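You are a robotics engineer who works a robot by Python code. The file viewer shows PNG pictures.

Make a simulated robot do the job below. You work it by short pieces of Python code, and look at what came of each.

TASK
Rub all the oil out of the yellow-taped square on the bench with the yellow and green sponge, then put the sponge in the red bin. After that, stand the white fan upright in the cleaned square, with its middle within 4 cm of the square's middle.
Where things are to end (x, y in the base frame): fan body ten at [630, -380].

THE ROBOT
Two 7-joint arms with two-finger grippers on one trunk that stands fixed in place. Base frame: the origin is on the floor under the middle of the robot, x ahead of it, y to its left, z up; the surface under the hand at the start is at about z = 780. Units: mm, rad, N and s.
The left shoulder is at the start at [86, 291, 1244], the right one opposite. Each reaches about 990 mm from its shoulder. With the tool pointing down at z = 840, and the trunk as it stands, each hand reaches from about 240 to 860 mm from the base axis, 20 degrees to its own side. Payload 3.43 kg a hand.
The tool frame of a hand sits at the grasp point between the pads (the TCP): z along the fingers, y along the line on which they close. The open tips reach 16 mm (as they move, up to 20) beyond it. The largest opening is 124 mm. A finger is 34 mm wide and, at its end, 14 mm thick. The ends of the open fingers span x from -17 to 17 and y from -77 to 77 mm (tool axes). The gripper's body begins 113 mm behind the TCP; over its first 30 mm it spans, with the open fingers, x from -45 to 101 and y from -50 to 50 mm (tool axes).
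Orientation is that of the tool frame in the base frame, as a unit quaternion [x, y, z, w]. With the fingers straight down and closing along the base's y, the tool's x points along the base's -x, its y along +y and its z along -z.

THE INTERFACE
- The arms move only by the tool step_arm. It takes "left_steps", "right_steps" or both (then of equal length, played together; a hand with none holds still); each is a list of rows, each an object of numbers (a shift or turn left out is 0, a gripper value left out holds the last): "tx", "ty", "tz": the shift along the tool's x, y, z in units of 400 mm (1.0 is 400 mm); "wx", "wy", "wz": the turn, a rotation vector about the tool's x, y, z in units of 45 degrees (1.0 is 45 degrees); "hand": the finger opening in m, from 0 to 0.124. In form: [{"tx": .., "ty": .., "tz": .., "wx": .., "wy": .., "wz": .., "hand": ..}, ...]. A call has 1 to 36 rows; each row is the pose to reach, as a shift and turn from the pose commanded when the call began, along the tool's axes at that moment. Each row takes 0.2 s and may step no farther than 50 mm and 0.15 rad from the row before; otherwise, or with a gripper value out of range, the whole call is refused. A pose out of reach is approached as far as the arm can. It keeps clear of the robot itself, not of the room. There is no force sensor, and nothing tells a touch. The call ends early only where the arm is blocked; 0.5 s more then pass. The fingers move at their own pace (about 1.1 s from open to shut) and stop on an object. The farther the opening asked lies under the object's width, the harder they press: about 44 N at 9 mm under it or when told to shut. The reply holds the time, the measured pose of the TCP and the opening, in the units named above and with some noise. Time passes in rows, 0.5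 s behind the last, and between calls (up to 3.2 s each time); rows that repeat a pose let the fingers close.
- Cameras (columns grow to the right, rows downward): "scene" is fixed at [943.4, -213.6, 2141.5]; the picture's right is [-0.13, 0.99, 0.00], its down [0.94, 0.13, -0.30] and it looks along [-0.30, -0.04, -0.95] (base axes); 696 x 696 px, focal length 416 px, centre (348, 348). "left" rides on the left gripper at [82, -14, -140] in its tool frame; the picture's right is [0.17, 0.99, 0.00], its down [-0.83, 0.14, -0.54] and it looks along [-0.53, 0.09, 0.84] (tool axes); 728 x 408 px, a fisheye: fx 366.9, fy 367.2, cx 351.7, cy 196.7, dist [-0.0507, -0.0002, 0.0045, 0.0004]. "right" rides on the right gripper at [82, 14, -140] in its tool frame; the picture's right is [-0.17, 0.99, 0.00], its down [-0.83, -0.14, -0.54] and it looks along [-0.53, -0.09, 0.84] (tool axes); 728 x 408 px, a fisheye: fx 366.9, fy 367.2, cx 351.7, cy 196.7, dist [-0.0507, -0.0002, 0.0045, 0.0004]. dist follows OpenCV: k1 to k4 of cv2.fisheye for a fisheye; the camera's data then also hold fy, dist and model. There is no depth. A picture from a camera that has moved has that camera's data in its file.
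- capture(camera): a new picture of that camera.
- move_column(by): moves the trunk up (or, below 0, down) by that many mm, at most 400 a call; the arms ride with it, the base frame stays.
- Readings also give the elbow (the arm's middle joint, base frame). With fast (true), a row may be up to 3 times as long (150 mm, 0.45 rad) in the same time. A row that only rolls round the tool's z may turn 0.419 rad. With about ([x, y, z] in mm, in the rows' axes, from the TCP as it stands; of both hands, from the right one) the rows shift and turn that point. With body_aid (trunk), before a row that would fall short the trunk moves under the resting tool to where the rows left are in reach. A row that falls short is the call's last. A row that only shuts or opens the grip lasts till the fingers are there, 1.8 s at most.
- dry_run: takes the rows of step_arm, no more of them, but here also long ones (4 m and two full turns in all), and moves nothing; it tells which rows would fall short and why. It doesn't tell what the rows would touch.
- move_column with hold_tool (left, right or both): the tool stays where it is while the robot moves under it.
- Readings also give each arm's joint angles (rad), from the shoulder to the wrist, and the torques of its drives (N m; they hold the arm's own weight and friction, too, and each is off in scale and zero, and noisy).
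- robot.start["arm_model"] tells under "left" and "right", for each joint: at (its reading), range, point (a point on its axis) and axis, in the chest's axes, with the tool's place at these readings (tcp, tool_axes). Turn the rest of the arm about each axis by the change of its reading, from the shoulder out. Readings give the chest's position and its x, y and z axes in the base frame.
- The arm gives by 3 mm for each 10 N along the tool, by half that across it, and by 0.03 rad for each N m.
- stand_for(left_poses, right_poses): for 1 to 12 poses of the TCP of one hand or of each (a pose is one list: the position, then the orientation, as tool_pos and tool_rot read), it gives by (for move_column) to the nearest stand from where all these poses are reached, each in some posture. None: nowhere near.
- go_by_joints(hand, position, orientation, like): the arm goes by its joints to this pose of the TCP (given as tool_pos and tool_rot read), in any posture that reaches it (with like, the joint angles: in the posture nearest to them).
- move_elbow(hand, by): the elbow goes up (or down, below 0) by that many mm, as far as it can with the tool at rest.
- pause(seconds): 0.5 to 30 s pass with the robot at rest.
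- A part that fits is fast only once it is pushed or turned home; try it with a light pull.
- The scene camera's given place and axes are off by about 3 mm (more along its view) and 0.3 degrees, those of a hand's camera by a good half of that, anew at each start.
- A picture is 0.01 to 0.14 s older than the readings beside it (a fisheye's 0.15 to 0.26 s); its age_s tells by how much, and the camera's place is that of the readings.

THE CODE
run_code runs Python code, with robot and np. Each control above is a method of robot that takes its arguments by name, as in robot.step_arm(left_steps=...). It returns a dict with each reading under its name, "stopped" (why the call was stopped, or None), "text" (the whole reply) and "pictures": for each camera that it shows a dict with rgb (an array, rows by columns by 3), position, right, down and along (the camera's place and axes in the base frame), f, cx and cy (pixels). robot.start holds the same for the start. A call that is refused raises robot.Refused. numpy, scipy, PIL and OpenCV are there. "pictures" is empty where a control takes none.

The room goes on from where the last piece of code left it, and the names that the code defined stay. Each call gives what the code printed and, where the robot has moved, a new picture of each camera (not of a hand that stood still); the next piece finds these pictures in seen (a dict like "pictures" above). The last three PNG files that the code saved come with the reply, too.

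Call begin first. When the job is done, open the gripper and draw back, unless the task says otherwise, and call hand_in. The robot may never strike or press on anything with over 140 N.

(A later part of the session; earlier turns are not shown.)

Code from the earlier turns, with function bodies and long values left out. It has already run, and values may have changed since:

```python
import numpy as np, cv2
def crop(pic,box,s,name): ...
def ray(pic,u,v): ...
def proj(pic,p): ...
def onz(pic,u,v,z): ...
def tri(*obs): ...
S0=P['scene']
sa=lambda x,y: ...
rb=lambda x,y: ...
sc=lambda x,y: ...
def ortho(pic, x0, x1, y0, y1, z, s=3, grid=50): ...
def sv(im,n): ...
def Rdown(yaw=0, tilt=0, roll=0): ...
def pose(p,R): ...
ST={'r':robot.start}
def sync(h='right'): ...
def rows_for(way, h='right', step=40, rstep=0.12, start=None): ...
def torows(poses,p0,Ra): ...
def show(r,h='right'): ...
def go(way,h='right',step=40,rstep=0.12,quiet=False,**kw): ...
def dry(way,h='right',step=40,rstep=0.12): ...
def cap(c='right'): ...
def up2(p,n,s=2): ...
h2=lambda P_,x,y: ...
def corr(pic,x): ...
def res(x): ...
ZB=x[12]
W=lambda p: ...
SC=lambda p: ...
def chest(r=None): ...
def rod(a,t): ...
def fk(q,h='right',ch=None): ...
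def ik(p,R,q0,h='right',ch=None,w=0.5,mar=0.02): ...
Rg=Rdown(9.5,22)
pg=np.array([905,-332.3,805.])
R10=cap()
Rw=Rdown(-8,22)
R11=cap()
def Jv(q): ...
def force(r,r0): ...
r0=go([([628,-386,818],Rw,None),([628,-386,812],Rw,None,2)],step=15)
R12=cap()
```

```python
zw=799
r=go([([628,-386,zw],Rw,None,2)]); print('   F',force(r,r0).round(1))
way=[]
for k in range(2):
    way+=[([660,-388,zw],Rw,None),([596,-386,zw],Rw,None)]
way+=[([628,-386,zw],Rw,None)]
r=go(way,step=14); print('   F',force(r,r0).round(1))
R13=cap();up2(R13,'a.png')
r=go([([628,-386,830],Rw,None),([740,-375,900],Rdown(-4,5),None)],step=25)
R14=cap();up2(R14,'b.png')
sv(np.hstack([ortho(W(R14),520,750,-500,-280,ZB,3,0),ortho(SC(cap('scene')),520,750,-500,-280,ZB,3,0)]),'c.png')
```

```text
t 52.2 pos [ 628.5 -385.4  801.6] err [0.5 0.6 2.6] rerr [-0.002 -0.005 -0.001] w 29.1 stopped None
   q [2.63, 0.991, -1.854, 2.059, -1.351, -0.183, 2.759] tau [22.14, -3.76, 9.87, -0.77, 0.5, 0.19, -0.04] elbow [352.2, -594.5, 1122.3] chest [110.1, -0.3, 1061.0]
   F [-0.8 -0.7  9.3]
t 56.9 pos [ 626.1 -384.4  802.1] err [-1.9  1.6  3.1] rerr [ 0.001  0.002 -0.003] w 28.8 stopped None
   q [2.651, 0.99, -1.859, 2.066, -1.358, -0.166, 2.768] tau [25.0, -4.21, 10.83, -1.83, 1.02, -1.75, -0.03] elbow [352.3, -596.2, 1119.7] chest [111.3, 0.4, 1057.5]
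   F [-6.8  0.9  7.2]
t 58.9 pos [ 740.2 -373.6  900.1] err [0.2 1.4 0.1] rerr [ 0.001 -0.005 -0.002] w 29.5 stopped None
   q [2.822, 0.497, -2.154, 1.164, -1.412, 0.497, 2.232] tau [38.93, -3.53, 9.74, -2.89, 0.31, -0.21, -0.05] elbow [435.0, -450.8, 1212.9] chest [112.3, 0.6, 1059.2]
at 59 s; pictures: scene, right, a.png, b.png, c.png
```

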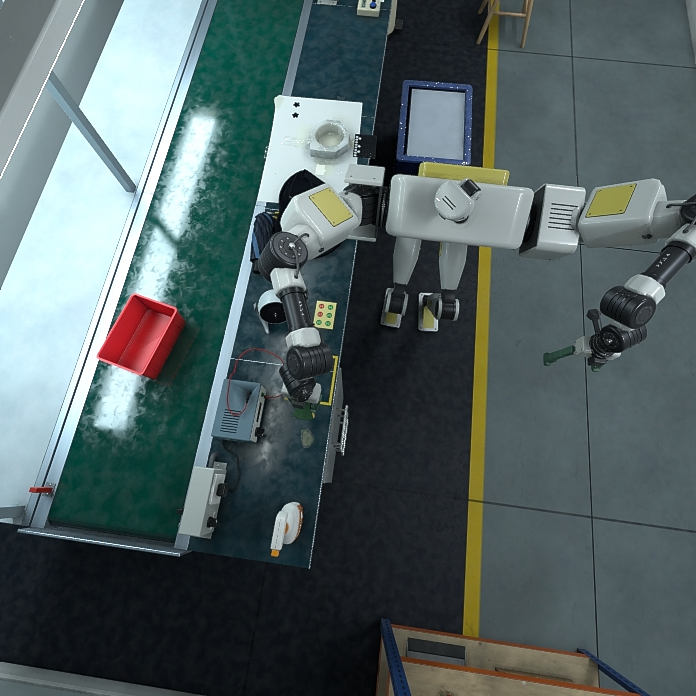

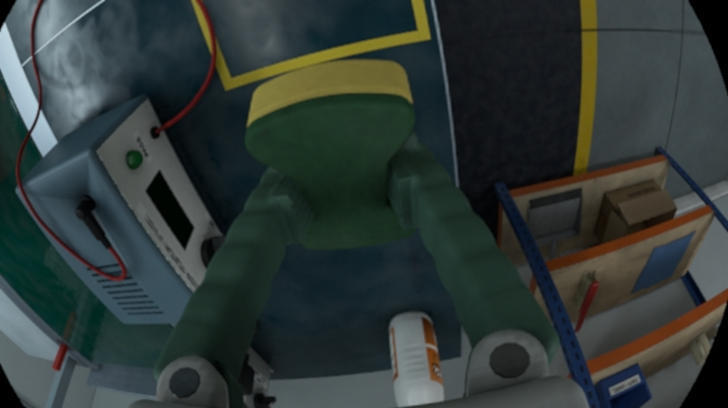

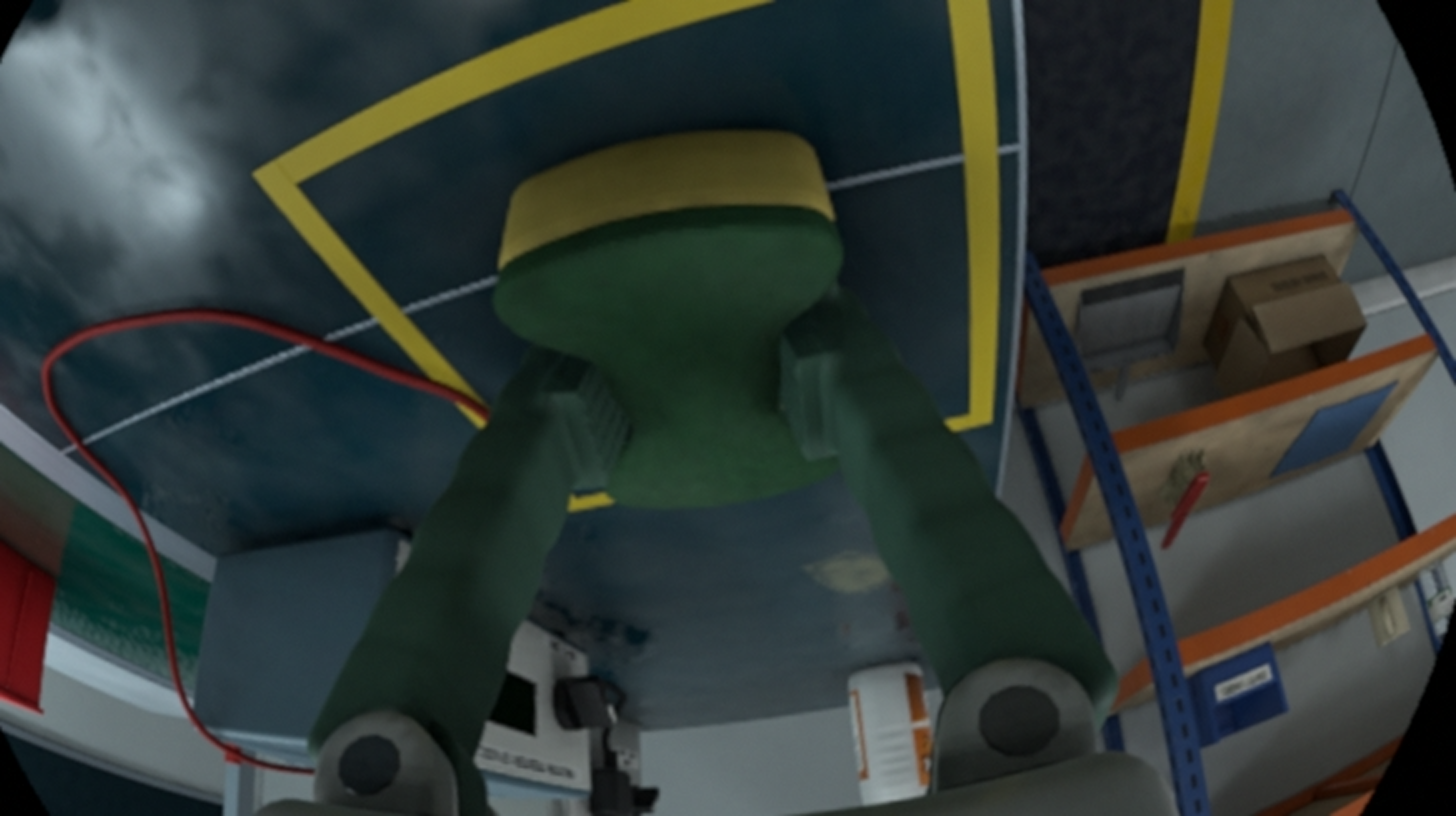

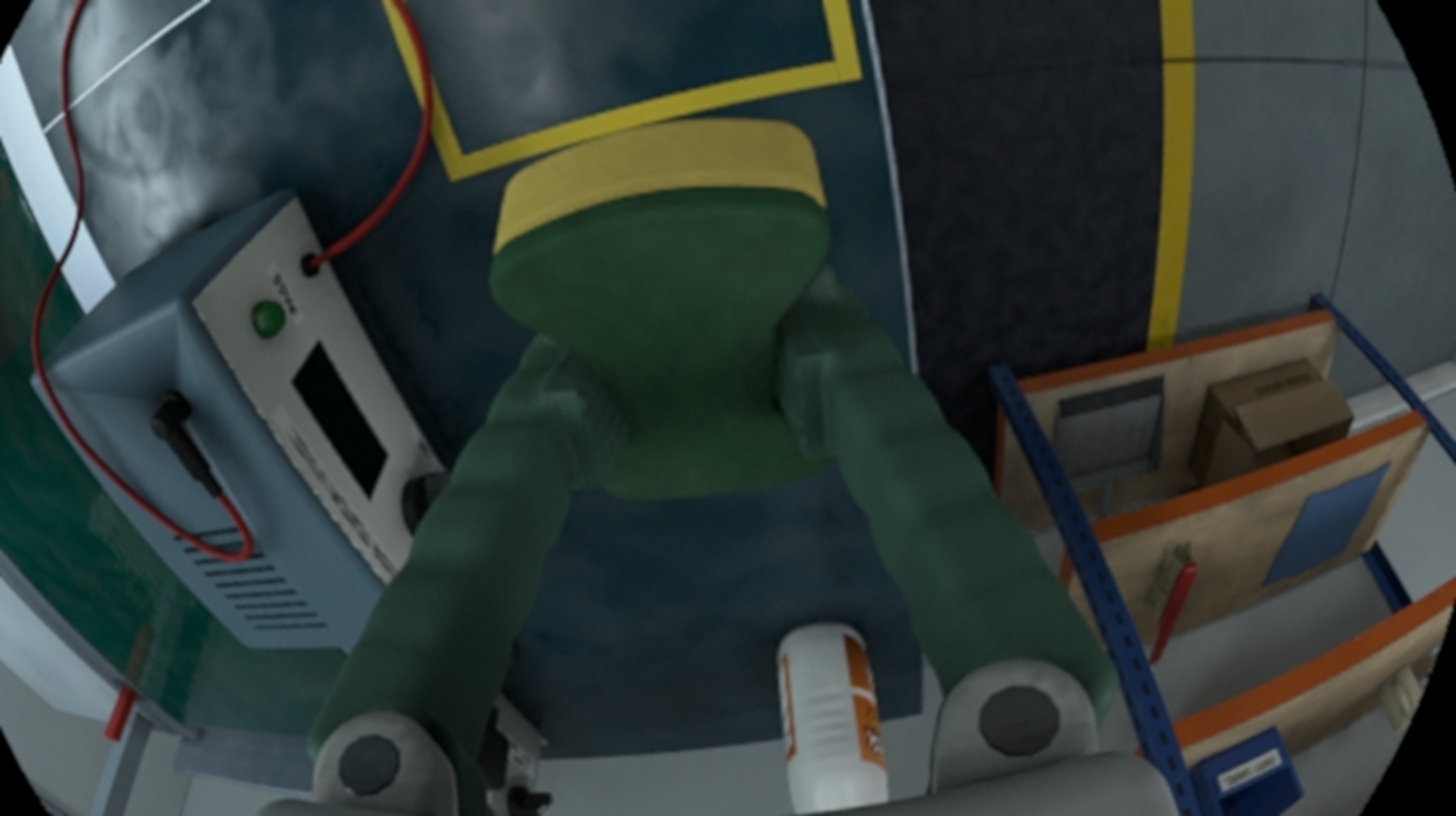

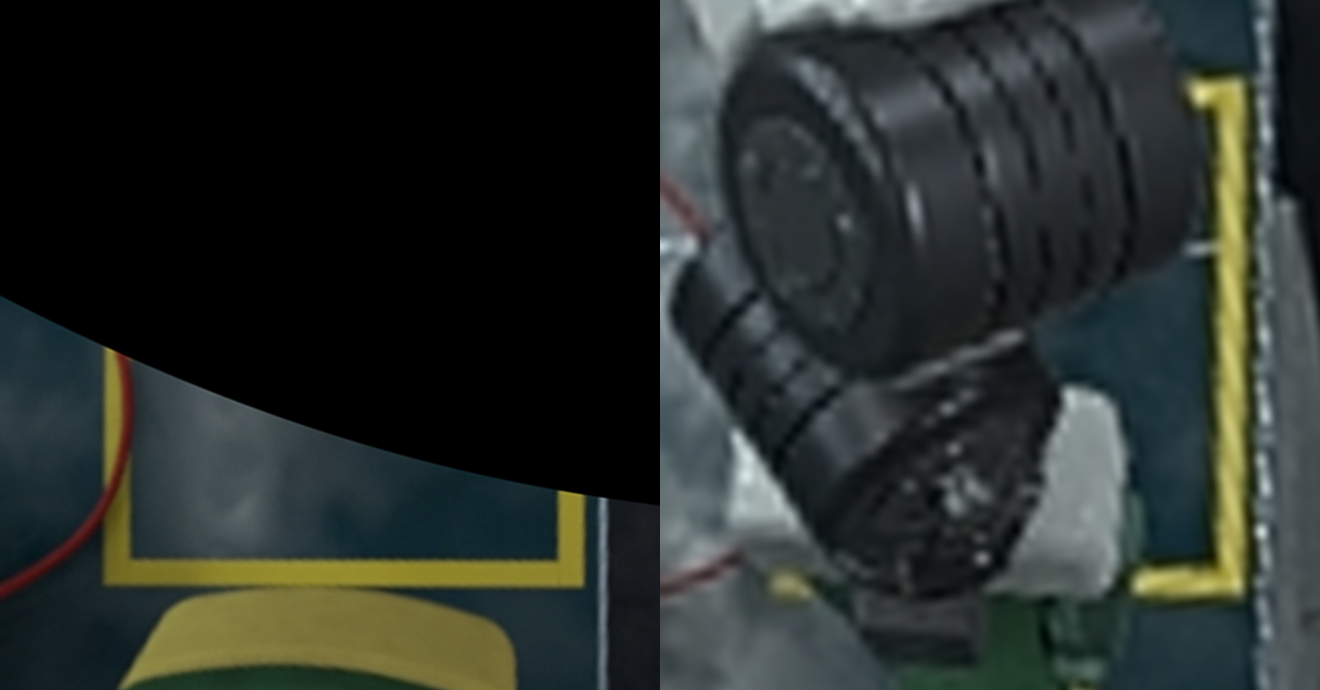

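```python
r=go([([600,-330,900],Rdown(0,20),None),([540,-300,900],Rdown(5,15),None)],step=35)
R14=cap();up2(R14,'b.png');S1=cap('scene')
sv(np.hstack([ortho(W(R14),520,750,-500,-280,ZB,3,0),ortho(SC(S1),520,750,-500,-280,ZB,3,0)]),'c.png')
```

```text
t 60.9 pos [ 539.7 -301.   901.1] err [-0.3 -1.   1.1] rerr [-0.001 -0.005 -0.005] w 29.5 stopped None
   q [2.958, 0.867, -1.845, 2.276, -1.412, 0.234, 2.883] tau [23.84, -6.31, 10.15, -2.93, 0.25, -0.34, -0.07] elbow [346.0, -564.3, 1210.9] chest [111.9, -0.8, 1060.1]
at 61 s; pictures: scene, right, b.png, c.png
```

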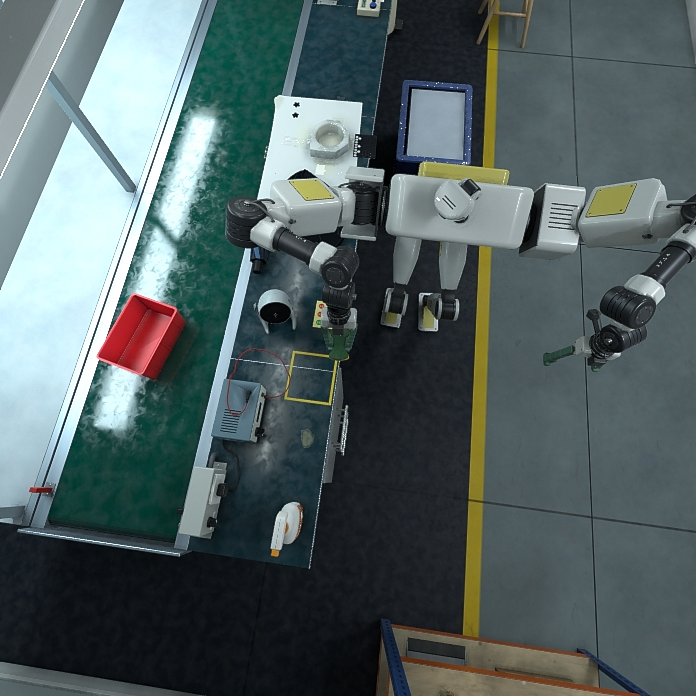

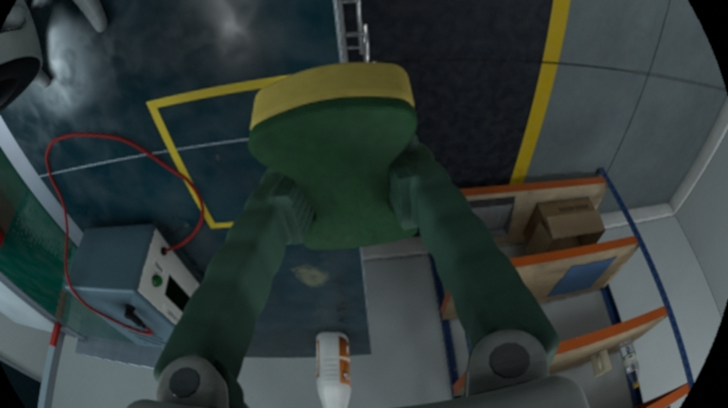

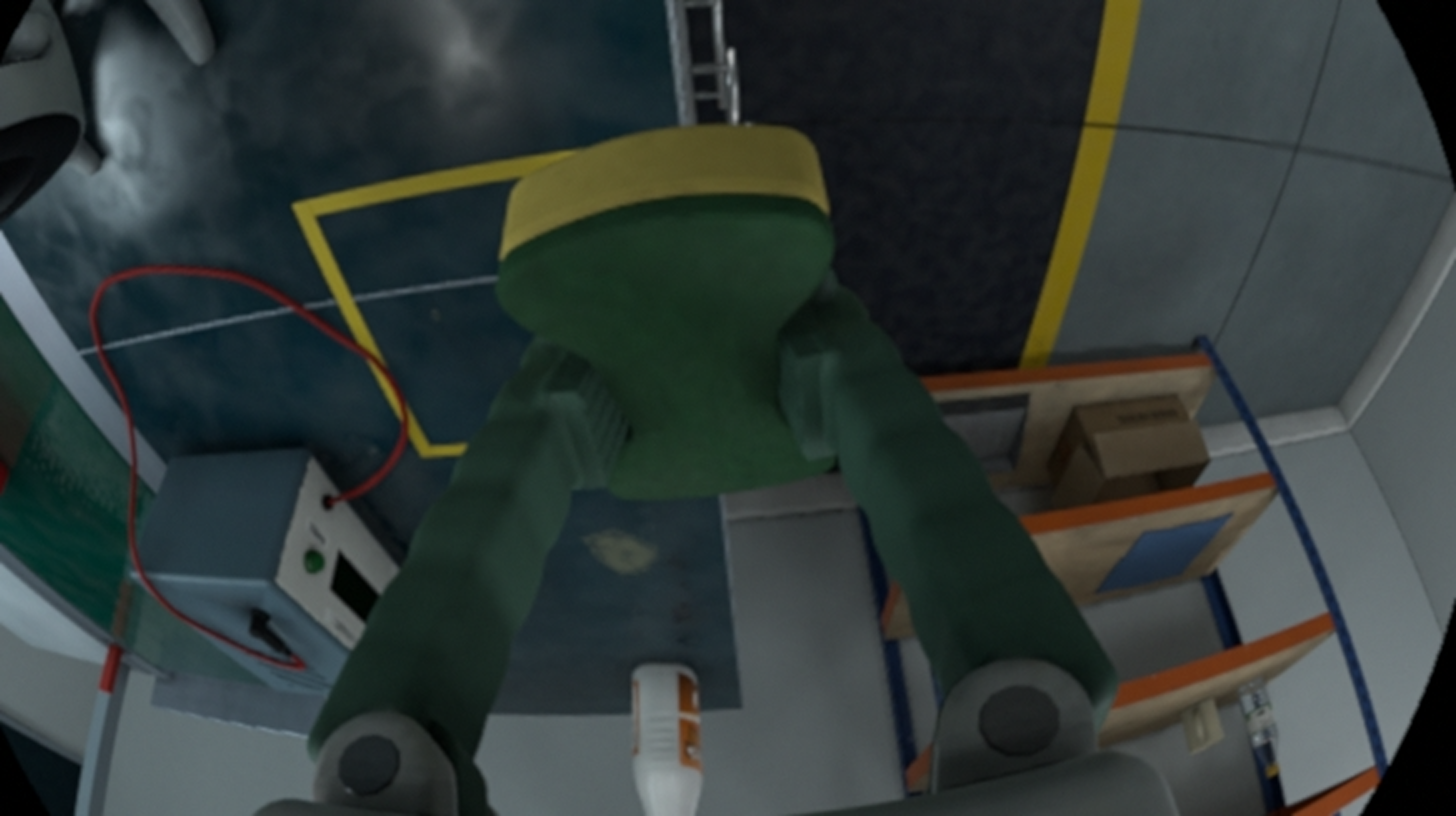

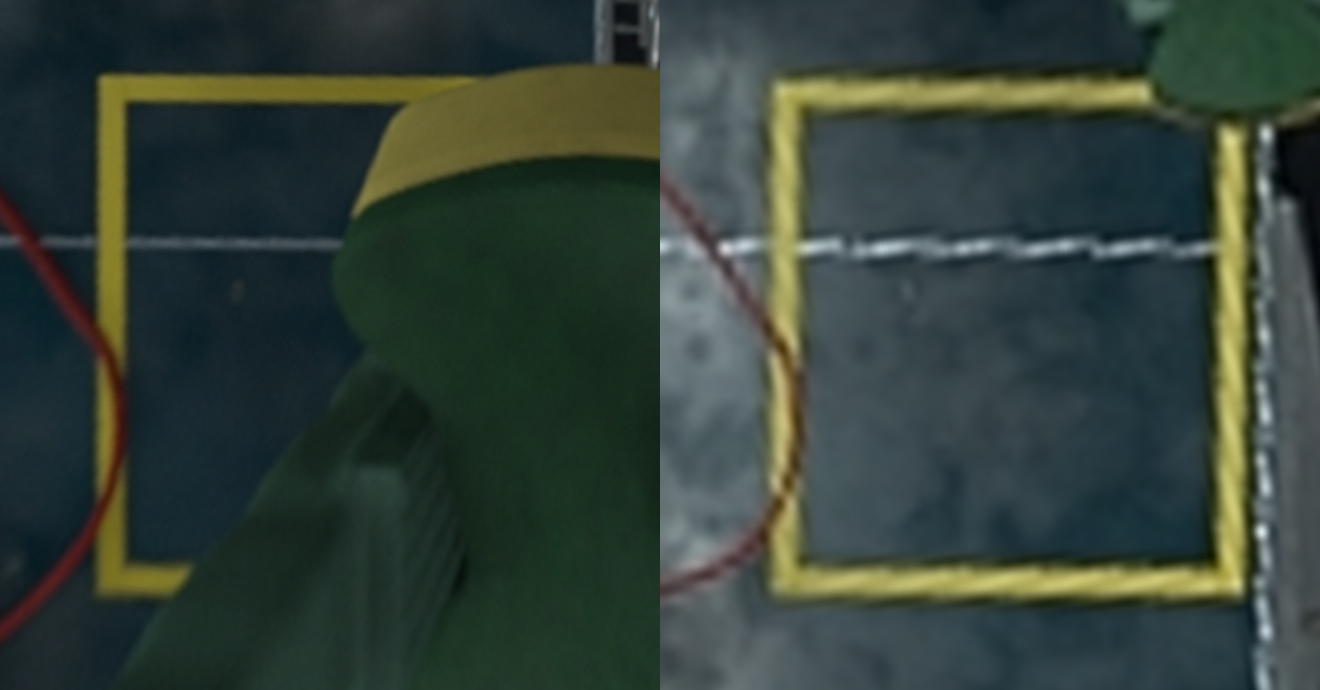

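```python
r=go([([620,-370,860],Rw,None),([625,-404,825],Rw,None)],step=30)
r=go([([625,-404,zw],Rw,None)],step=10)
way=[]
for y,n in ((-404,3),(-385,2),(-366,2),(-352,1)):
    way+=[([596,y,zw],Rw,None)]
    for k in range(n): way+=[([658,y,zw],Rw,None),([596,y,zw],Rw,None)]
way+=[([628,-380,zw],Rw,None)]
r=go(way,step=14); print('   F',force(r,r0).round(1))
r=go([([628,-380,840],Rw,None),([600,-340,900],Rdown(0,20),None),([530,-290,900],Rdown(5,15),None)],step=30)
R14=cap();up2(R14,'b.png');S1=cap('scene')
sv(np.hstack([ortho(W(R14),520,750,-500,-280,ZB,3,0),ortho(SC(S1),520,750,-500,-280,ZB,3,0)]),'c.png')
```

```text
t 62.6 pos [ 625.4 -403.9  827. ] err [0.4 0.1 2. ] rerr [0.    0.003 0.003] w 29.5 stopped None
   q [2.773, 1.011, -1.977, 2.056, -1.314, -0.112, 2.719] tau [27.44, -5.54, 12.53, -1.47, 0.37, -0.73, -0.04] elbow [334.5, -601.0, 1150.3] chest [110.3, 1.2, 1063.6]
t 63.5 pos [ 624.4 -404.2  802.9] err [-0.6 -0.2  3.9] rerr [-0.002 -0.001  0.003] w 29.5 stopped None
   q [2.719, 1.018, -1.984, 2.059, -1.281, -0.166, 2.716] tau [22.88, -5.05, 10.0, -1.2, 0.51, 0.01, -0.05] elbow [334.8, -602.6, 1136.5] chest [109.8, 1.4, 1063.7]
t 83.3 pos [ 627.4 -377.4  801.8] err [-0.6  2.6  2.8] rerr [ 0.004 -0.002  0.002] w 29.2 stopped None
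   q [2.73, 0.955, -1.99, 2.07, -1.276, -0.155, 2.789] tau [24.52, -3.73, 9.12, -2.99, -0.05, -2.26, -0.09] elbow [349.6, -589.8, 1143.6] chest [109.5, 1.4, 1060.3]
   F [-8.1  4.6  9.2]
t 85.5 pos [ 529.8 -288.6  899. ] err [-0.2  1.4 -1. ] rerr [-0.003 -0.001 -0.001] w 29.1 stopped None
   q [2.951, 0.841, -1.831, 2.309, -1.408, 0.239, 2.939] tau [24.99, -5.01, 10.54, -2.99, 0.19, -0.37, -0.05] elbow [349.0, -555.0, 1218.4] chest [111.4, -0.8, 1061.5]
at 86 s; pictures: scene, right, b.png, c.png
```

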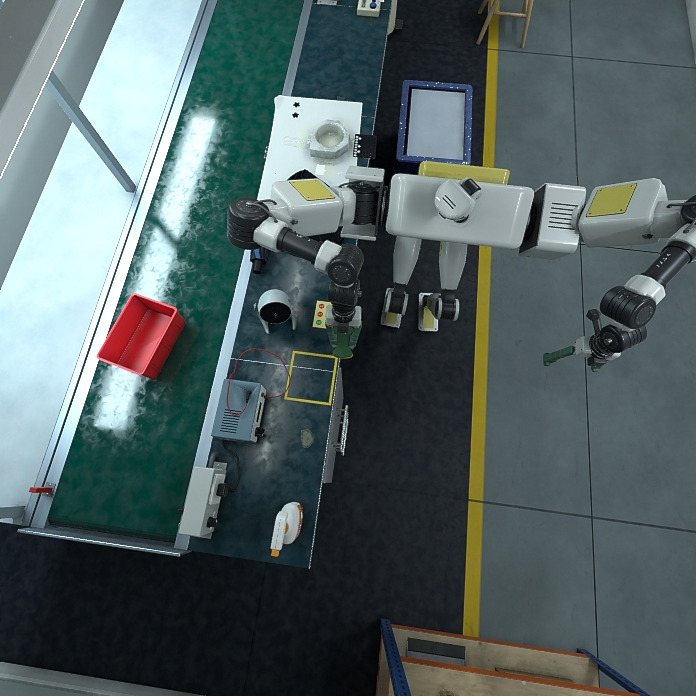

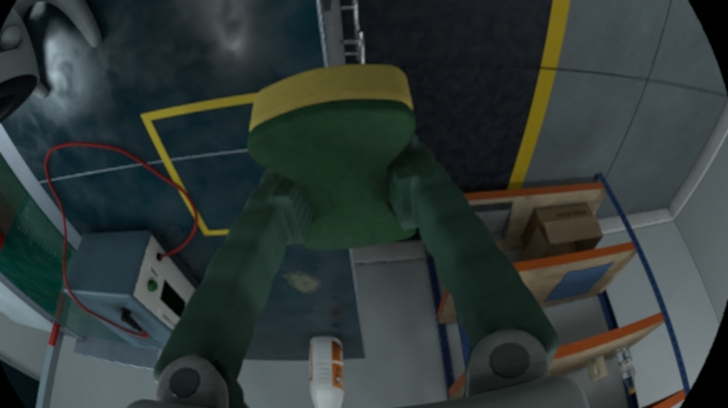

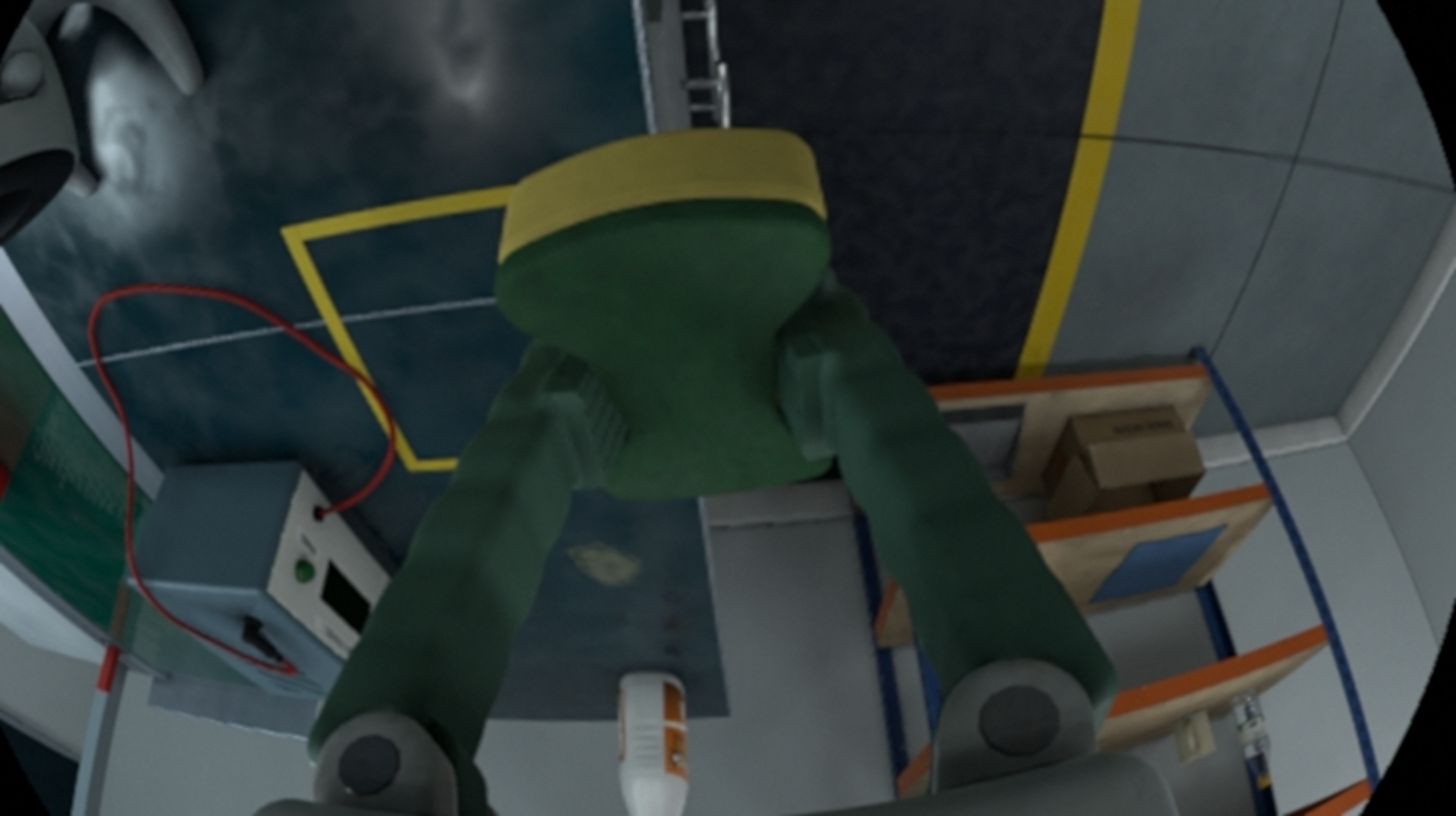

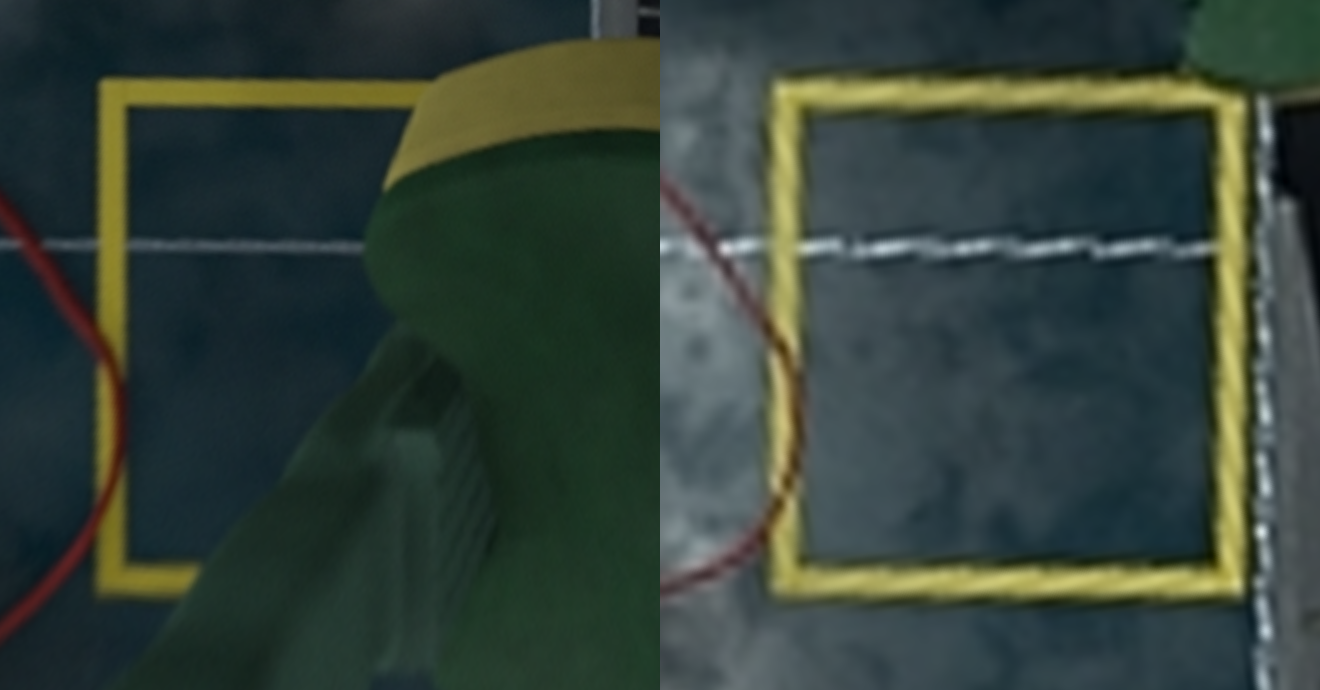

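```python
ims=[];CK=[]
for x in (610,655,700,745):
    r=go([([x,-378,860],Rdown(8,5),None),([x,-378,860],Rdown(8,5),None)],step=35,quiet=True)
    p=cap();CK.append(p);ims.append(ortho(W(p),530,735,-480,-290,ZB,3.4,0))
show(r)
g=lambda im:np.clip(im.astype(float)*2.2,0,255).astype(np.uint8)
sv(g(np.vstack([np.hstack(ims[:2]),np.hstack(ims[2:])])),'a.png')
```

```text
t 90.0 pos [ 746.4 -377.4  858.1] err [ 1.4  0.6 -1.9] rerr [-0.002 -0.003  0.005] w 29.1 stopped None
   q [2.749, 0.524, -2.128, 1.164, -1.365, 0.452, 2.025] tau [39.02, -4.02, 9.72, -2.98, 0.33, -0.18, -0.1] elbow [443.8, -462.4, 1188.7] chest [112.2, -0.2, 1059.0]
at 90 s; pictures: scene, right, a.png
```

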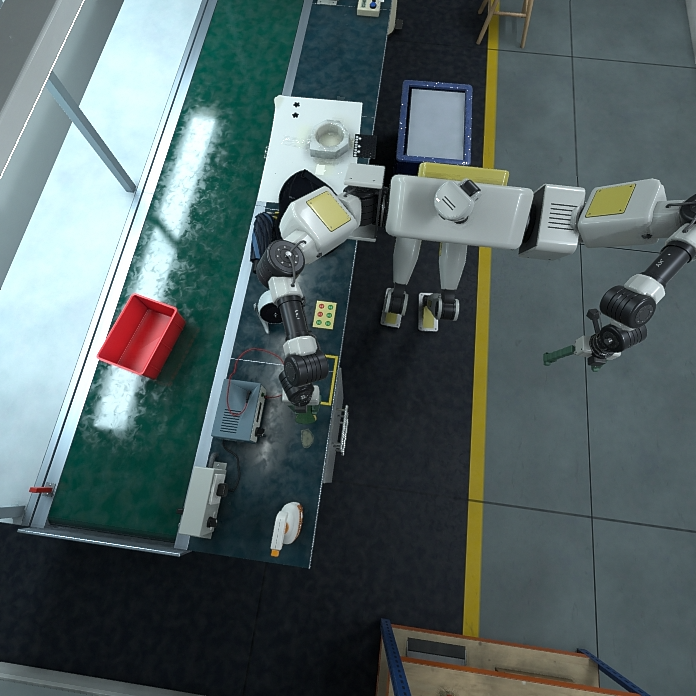

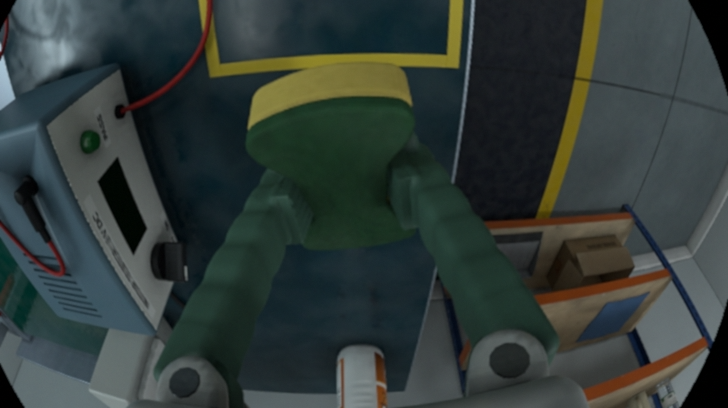

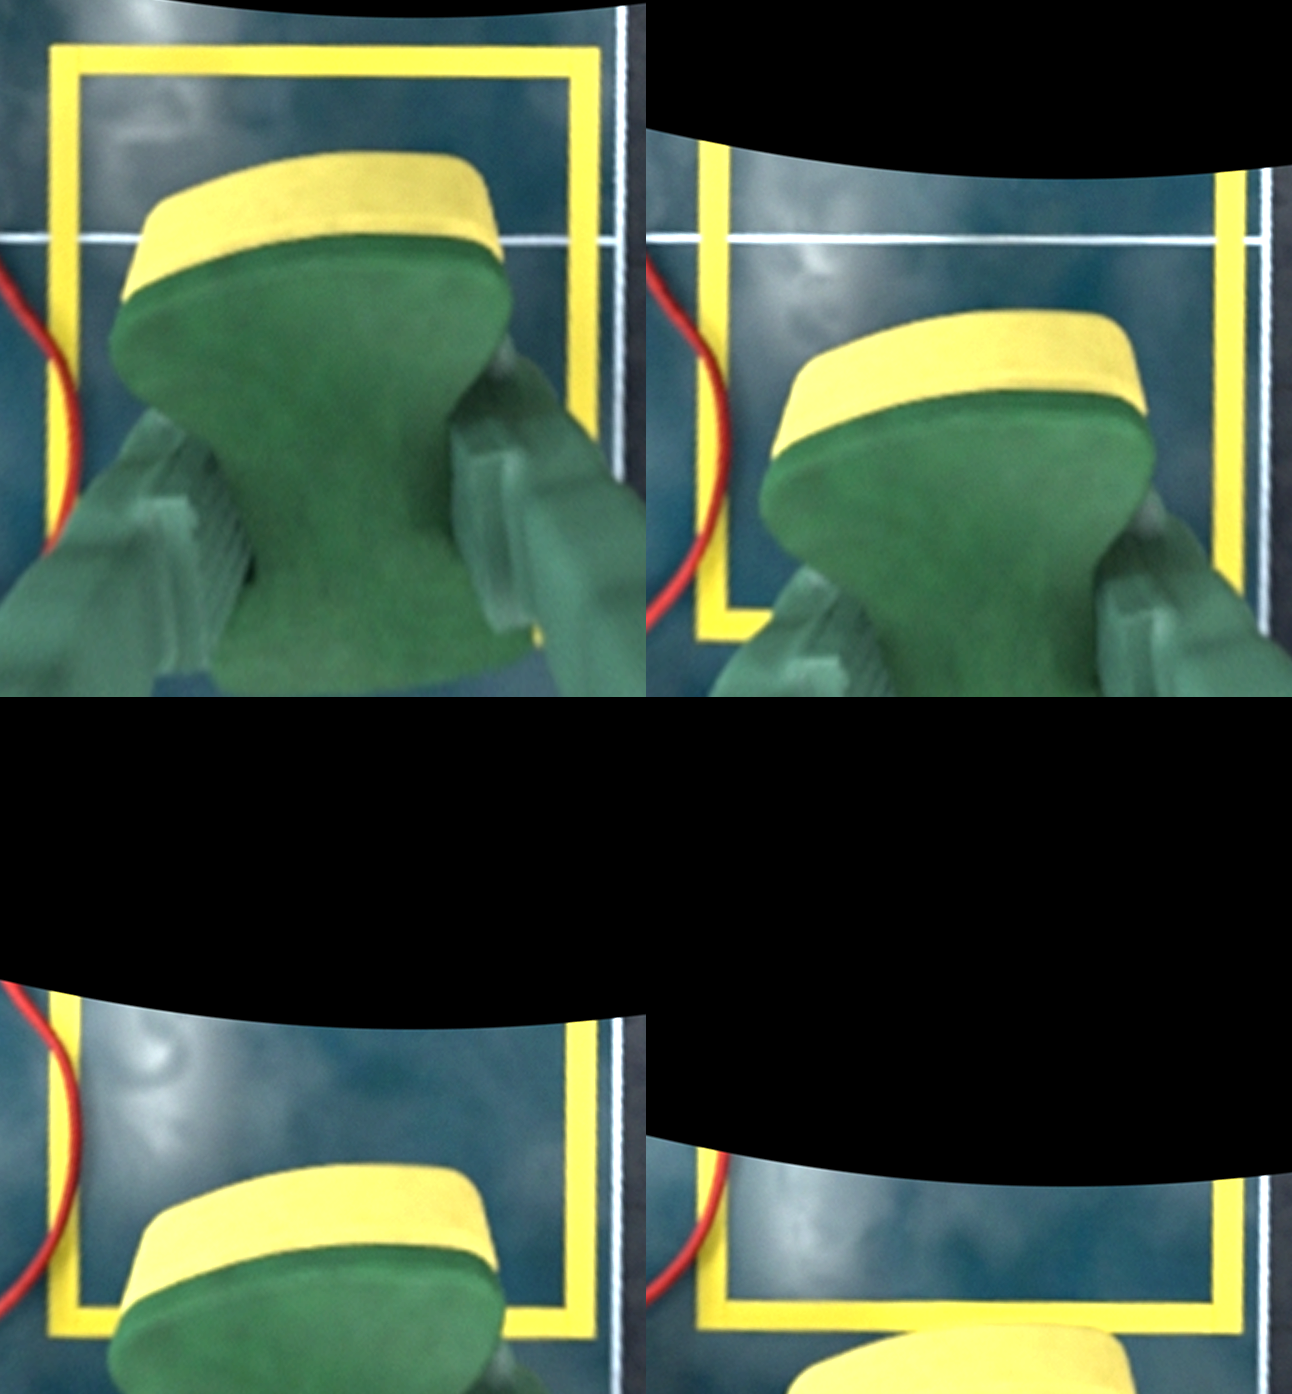

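```python
for yaw,t,roll in ((-35,22,0),(-35,22,-8),(-30,20,-12),(-45,25,0)):
    R=Rdown(yaw,t,roll);print(yaw,t,roll,R.apply([0,0,1]).round(2))
    dry([([700,-420,960],Rdown(-5,22),None),([620,-680,960],Rdown(-30,25),None),([555,-890,945],R,None),([562,-930,880],R,None),([565,-938,825],R,None)])
```

```text
-35 22 0 [ 0.31 -0.21 -0.93]
right hand would fall short: row 6, 7, 8, 9, 10, 11, 12, 13, 14, 15, 16, 17, 18, 19, 20 (row 6: joint 1, 5 at its end (1 is at the shoulder); short by 30.0 mm and 0.052 rad; another posture of the arm reaches the last pose; with body_aid the robot looks for a place from which the rows are in reach)
-35 22 -8 [ 0.23 -0.32 -0.92]
right hand would fall short: row 6, 7, 8, 9, 10, 11, 12, 13, 14, 15, 16, 17, 18, 19, 20, 21 (row 6: joint 1, 5 at its end (1 is at the shoulder); short by 30.0 mm and 0.052 rad; another posture of the arm reaches the last pose; with body_aid the robot looks for a place from which the rows are in reach)
-30 20 -12 [ 0.2  -0.34 -0.92]
right hand would fall short: row 6, 7, 8, 9, 10, 11, 12, 13, 14, 15, 16, 17, 18, 19, 20, 21 (row 6: joint 1, 5 at its end (1 is at the shoulder); short by 30.0 mm and 0.052 rad; another posture of the arm reaches the last pose; with body_aid the robot looks for a place from which the rows are in reach)
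-45 25 0 [ 0.3  -0.3  -0.91]
right hand would fall short: row 6, 7, 8, 9, 10, 11, 12, 13, 14, 15, 16, 17, 18, 19, 20 (row 6: joint 1, 5 at its end (1 is at the shoulder); short by 30.0 mm and 0.052 rad; another posture of the arm reaches the last pose; with body_aid the robot looks for a place from which the rows are in reach)
at 90 s; pictures: scene
```

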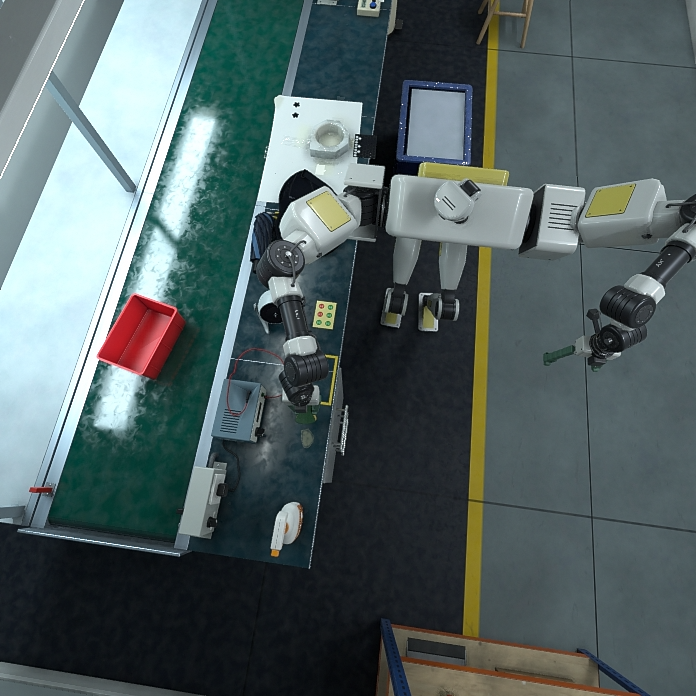

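```python
def track(way,pr=True):
    q=np.array(ST['r']['right_joint angles']);worst=0
    for i,(p,R,_) in enumerate(rows_for(way,'right',45,0.14)):
        q,e=ik(p,R,q,mar=0.03);worst=max(worst,e)
        if pr and (i%3==0 or e>1): print('  ',p.round(),q.round(2),round(e,1),fk(q)[2][3].round())
    print('   end',q.round(2),'worst',round(worst,1))
for yaw,t,roll in ((-35,25,-8),(-45,27,0),(-35,28,-12)):
    R=Rdown(yaw,t,roll);print(yaw,t,roll,R.apply([0,0,1]).round(2))
    way=[([740,-400,950],Rdown(-8,35),None),([680,-600,950],Rdown(-30,42),None),([600,-800,940],Rdown(-45,42),None),([560,-915,925],Rdown(-45,38),None),([562,-930,870],R,None),([565,-938,830],R,None)]
    track(way,yaw==-45);dry(way)
```

```text
-35 25 -8 [ 0.27 -0.35 -0.9 ]
   end [ 2.67  1.26 -1.92  0.68 -1.24 -0.08  1.53] worst 5.8
every row is in reach
-45 27 0 [ 0.32 -0.32 -0.89]
   [ 744. -382.  878.] [ 2.8   0.62 -2.08  1.33 -1.33  0.33  2.17] 0.0 [ 421. -492. 1195.]
   [ 741. -396.  932.] [ 2.91  0.81 -2.    1.68 -1.26  0.01  2.5 ] 0.0 [ 367. -550. 1203.]
   [ 716. -480.  950.] [ 2.94  1.   -1.96  1.82 -1.34 -0.21  2.62] 0.0 [ 318. -600. 1178.]
   [ 680. -600.  950.] [ 2.94  1.2  -1.92  1.81 -1.43 -0.36  2.62] 0.0 [ 265. -640. 1139.]
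   [ 664. -640.  948.] [ 2.94  1.28 -1.9   1.78 -1.44 -0.39  2.56] 3.0 [ 245. -651. 1124.]
   [ 648. -680.  946.] [ 2.94  1.34 -1.89  1.74 -1.44 -0.41  2.49] 5.2 [ 227. -659. 1110.]
   [ 632. -720.  944.] [ 2.94  1.39 -1.87  1.69 -1.44 -0.44  2.43] 5.8 [ 211. -665. 1098.]
   [ 616. -760.  942.] [ 2.94  1.44 -1.85  1.62 -1.44 -0.46  2.36] 4.6 [ 198. -668. 1089.]
   [ 600. -800.  940.] [ 2.94  1.47 -1.83  1.54 -1.44 -0.48  2.29] 1.5 [ 189. -671. 1083.]
   [ 587. -838.  935.] [ 2.94  1.49 -1.81  1.42 -1.41 -0.45  2.15] 0.0 [ 181. -672. 1078.]
   [ 561. -922.  898.] [ 2.87  1.41 -1.84  0.95 -1.33 -0.27  1.8 ] 0.0 [ 210. -666. 1091.]
   end [ 2.67  1.3  -1.89  0.7  -1.22 -0.06  1.73] worst 5.8
every row is in reach
-35 28 -12 [ 0.28 -0.42 -0.86]
   end [ 2.71  1.34 -1.94  0.87 -1.2  -0.2   1.6 ] worst 5.8
every row is in reach
at 90 s; pictures: scene
```

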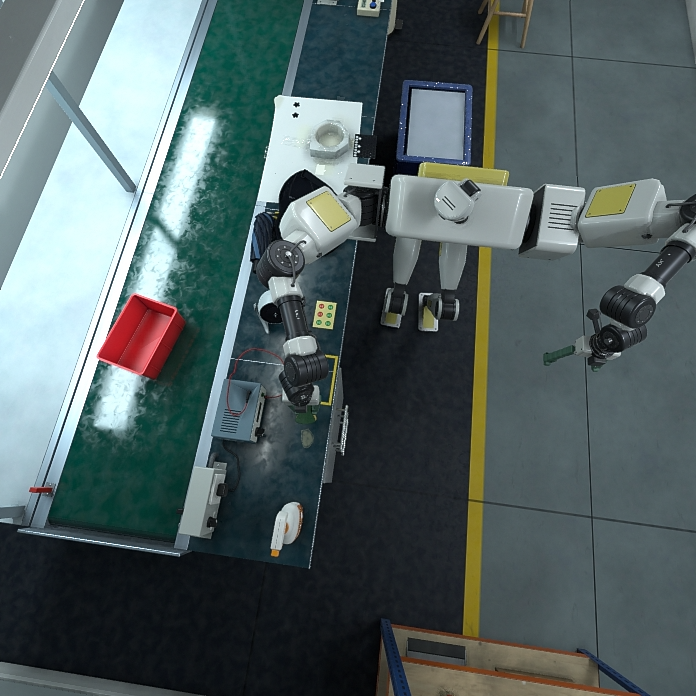

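```python
way=[([740,-400,955],Rdown(-8,36),None),([690,-600,958],Rdown(-30,44),None),([610,-810,958],Rdown(-45,45),None),([560,-925,958],Rdown(-45,40),None)]
d=dry(way)
if 'every row' in d['text']:
    r=go(way,step=30)
    R15=cap();up2(R15,'a.png');S2=cap('scene')
    sv(np.hstack([ortho(W(R15),420,750,-1090,-800,885,2,50),ortho(SC(S0),420,750,-1090,-800,885,2,50)]),'b.png')
```

```text
every row is in reach
t 95.7 pos [ 558.5 -924.5  957. ] err [-1.5  0.5 -1. ] rerr [-0.    -0.003 -0.003] w 29.1 stopped None
   q [2.82, 1.468, -1.56, 1.066, -1.384, -0.438, 1.78] tau [15.16, -13.67, 10.48, 1.82, 1.83, -0.33, -0.05] elbow [190.2, -670.0, 1077.8] chest [112.2, -0.7, 1056.0]
at 96 s; pictures: scene, right, a.png, b.png
```

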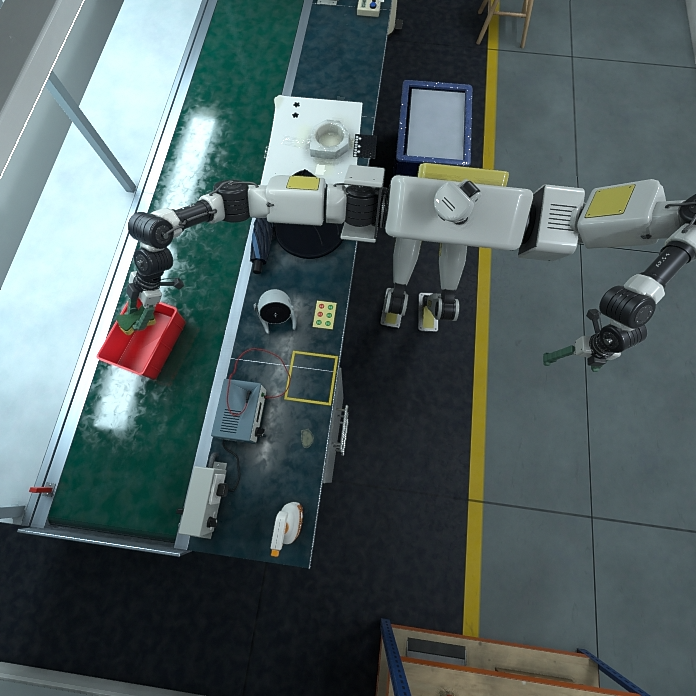

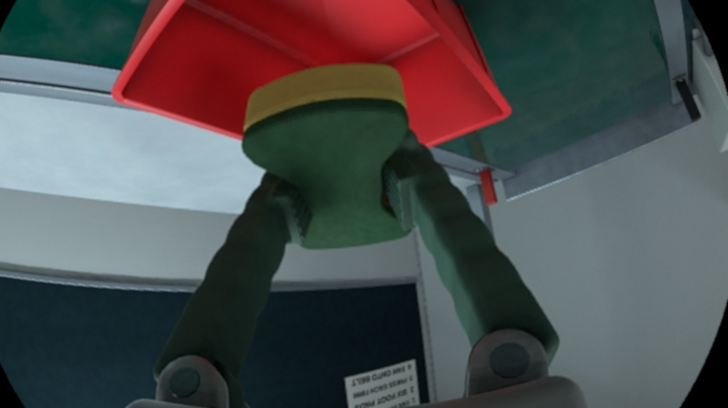

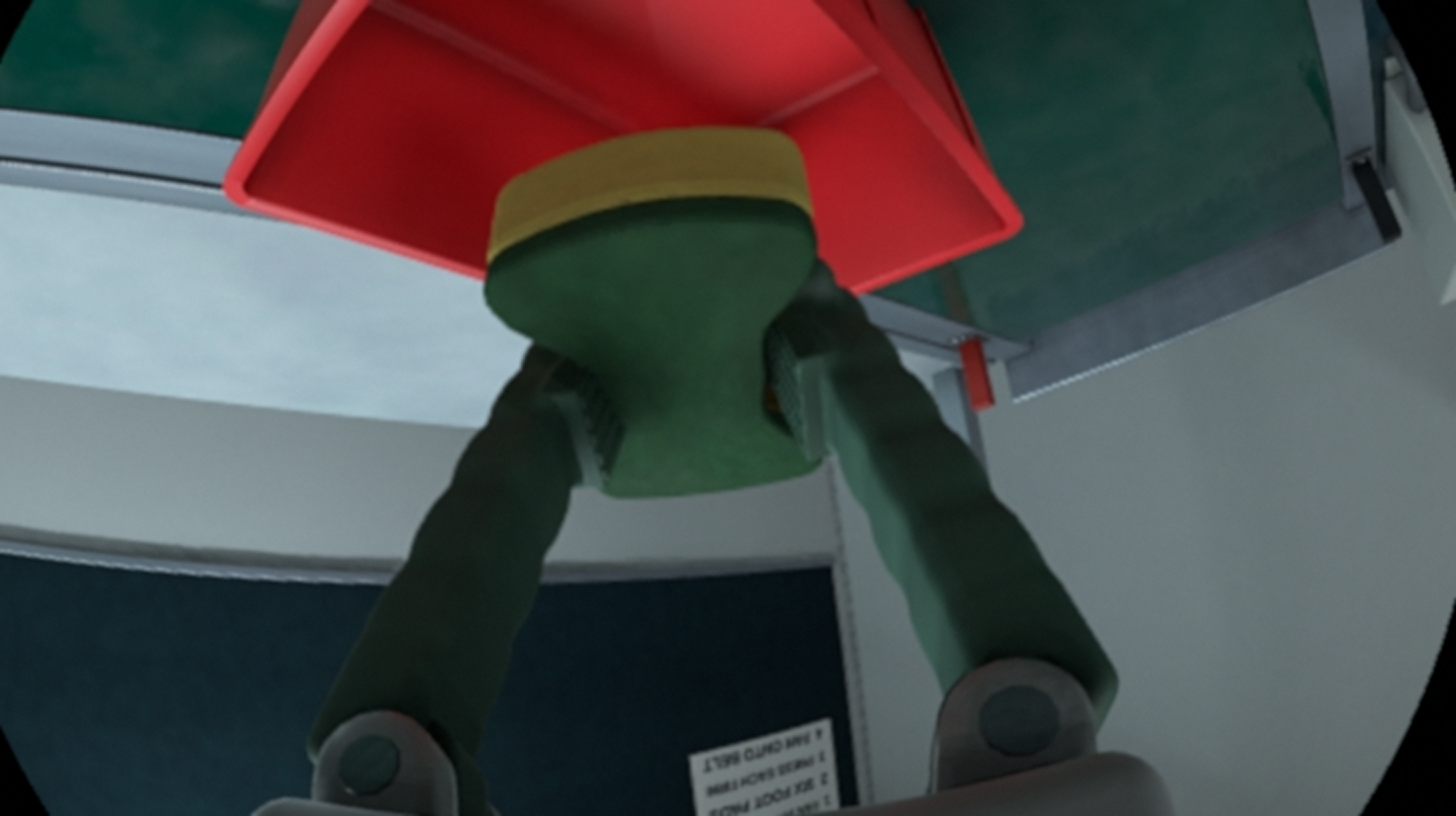

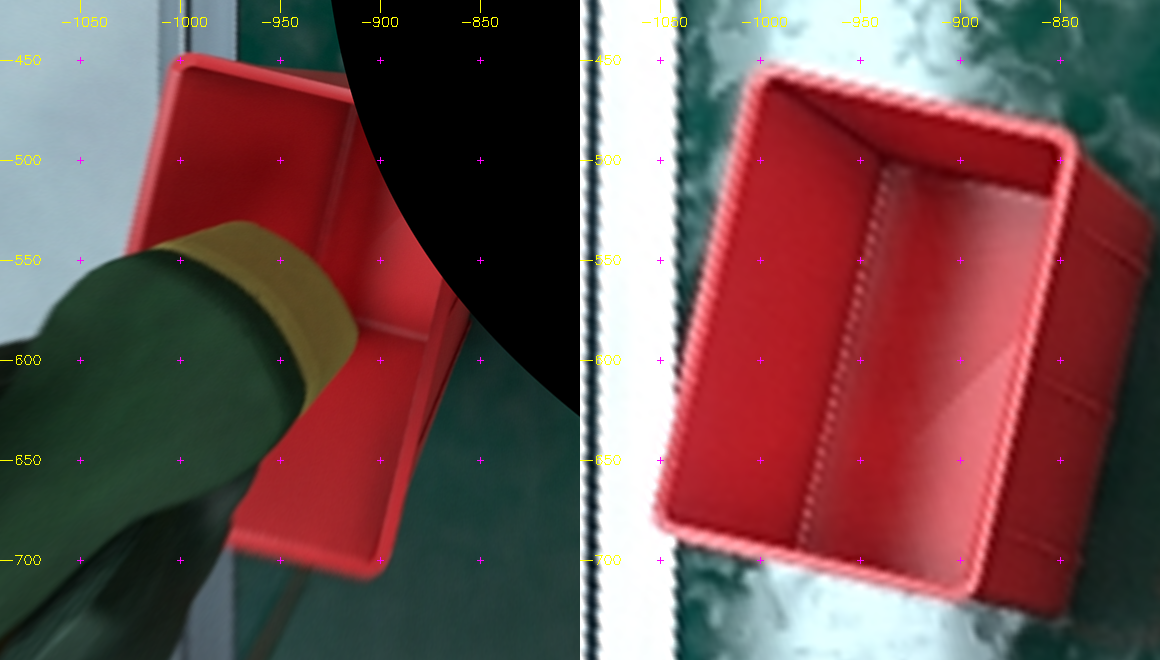

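```python
bc=np.array([583,-949.]);bu=np.array([np.cos(np.radians(-13)),np.sin(np.radians(-13))]);bv=np.array([-bu[1],bu[0]])
def binclear(p,R,w=72):
    pts=[]
    for z in np.linspace(20,-113,15):
        yo=w/2+14+(78-(w/2+14))*np.clip((-z-10)/90,0,1)
        for x in(-17,17):
            for s in(-1,1): pts.append([x,s*yo,z])
    for x in np.linspace(-45,101,12):
        for y in np.linspace(-50,50,9): pts.append([x,y,-113]);pts.append([x,y,-143])
    Q=R.apply(pts)+p; u=(Q[:,:2]-bc)@bu;v=(Q[:,:2]-bc)@bv
    din=np.minimum(112-abs(u),72-abs(v)); dout=np.maximum(abs(u)-122,abs(v)-83)
    dh=np.maximum(0,np.maximum(din,dout)); d=np.hypot(dh,np.maximum(0,Q[:,2]-882))
    sp=np.array([[4+a*48,b*33,-32] for a in(-1,1) for b in (-1,1)]); Q=(R*Rdown(0,22).inv()).apply(sp)+p
    return round(d.min(),1),round((72-abs((Q[:,:2]-bc)@bv)).min(),1),round(Q[:,2].min(),1)
for yaw,t,roll,p in ((-30,22,-8,[565,-942,832]),(-25,18,-10,[560,-942,822]),(-20,16,-12,[555,-943,818]),(-25,20,-12,[565,-946,826])):
    R=Rdown(yaw,t,roll);p=np.array(p,float);print(yaw,t,roll,binclear(p,R))
    dry([([560,-932,905],Rdown(-32,30,-10),None),([562,-938,865],Rdown(yaw,t+4,roll),None),(p,R,None)])
```

```text
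-30 22 -8 (np.float64(0.0), np.float64(24.1), np.float64(795.7))
every row is in reach
-25 18 -10 (np.float64(0.0), np.float64(25.5), np.float64(781.3))
every row is in reach
-20 16 -12 (np.float64(0.0), np.float64(25.9), np.float64(774.7))
every row is in reach
-25 20 -12 (np.float64(0.0), np.float64(21.9), np.float64(786.1))
every row is in reach
at 96 s; pictures: scene
```

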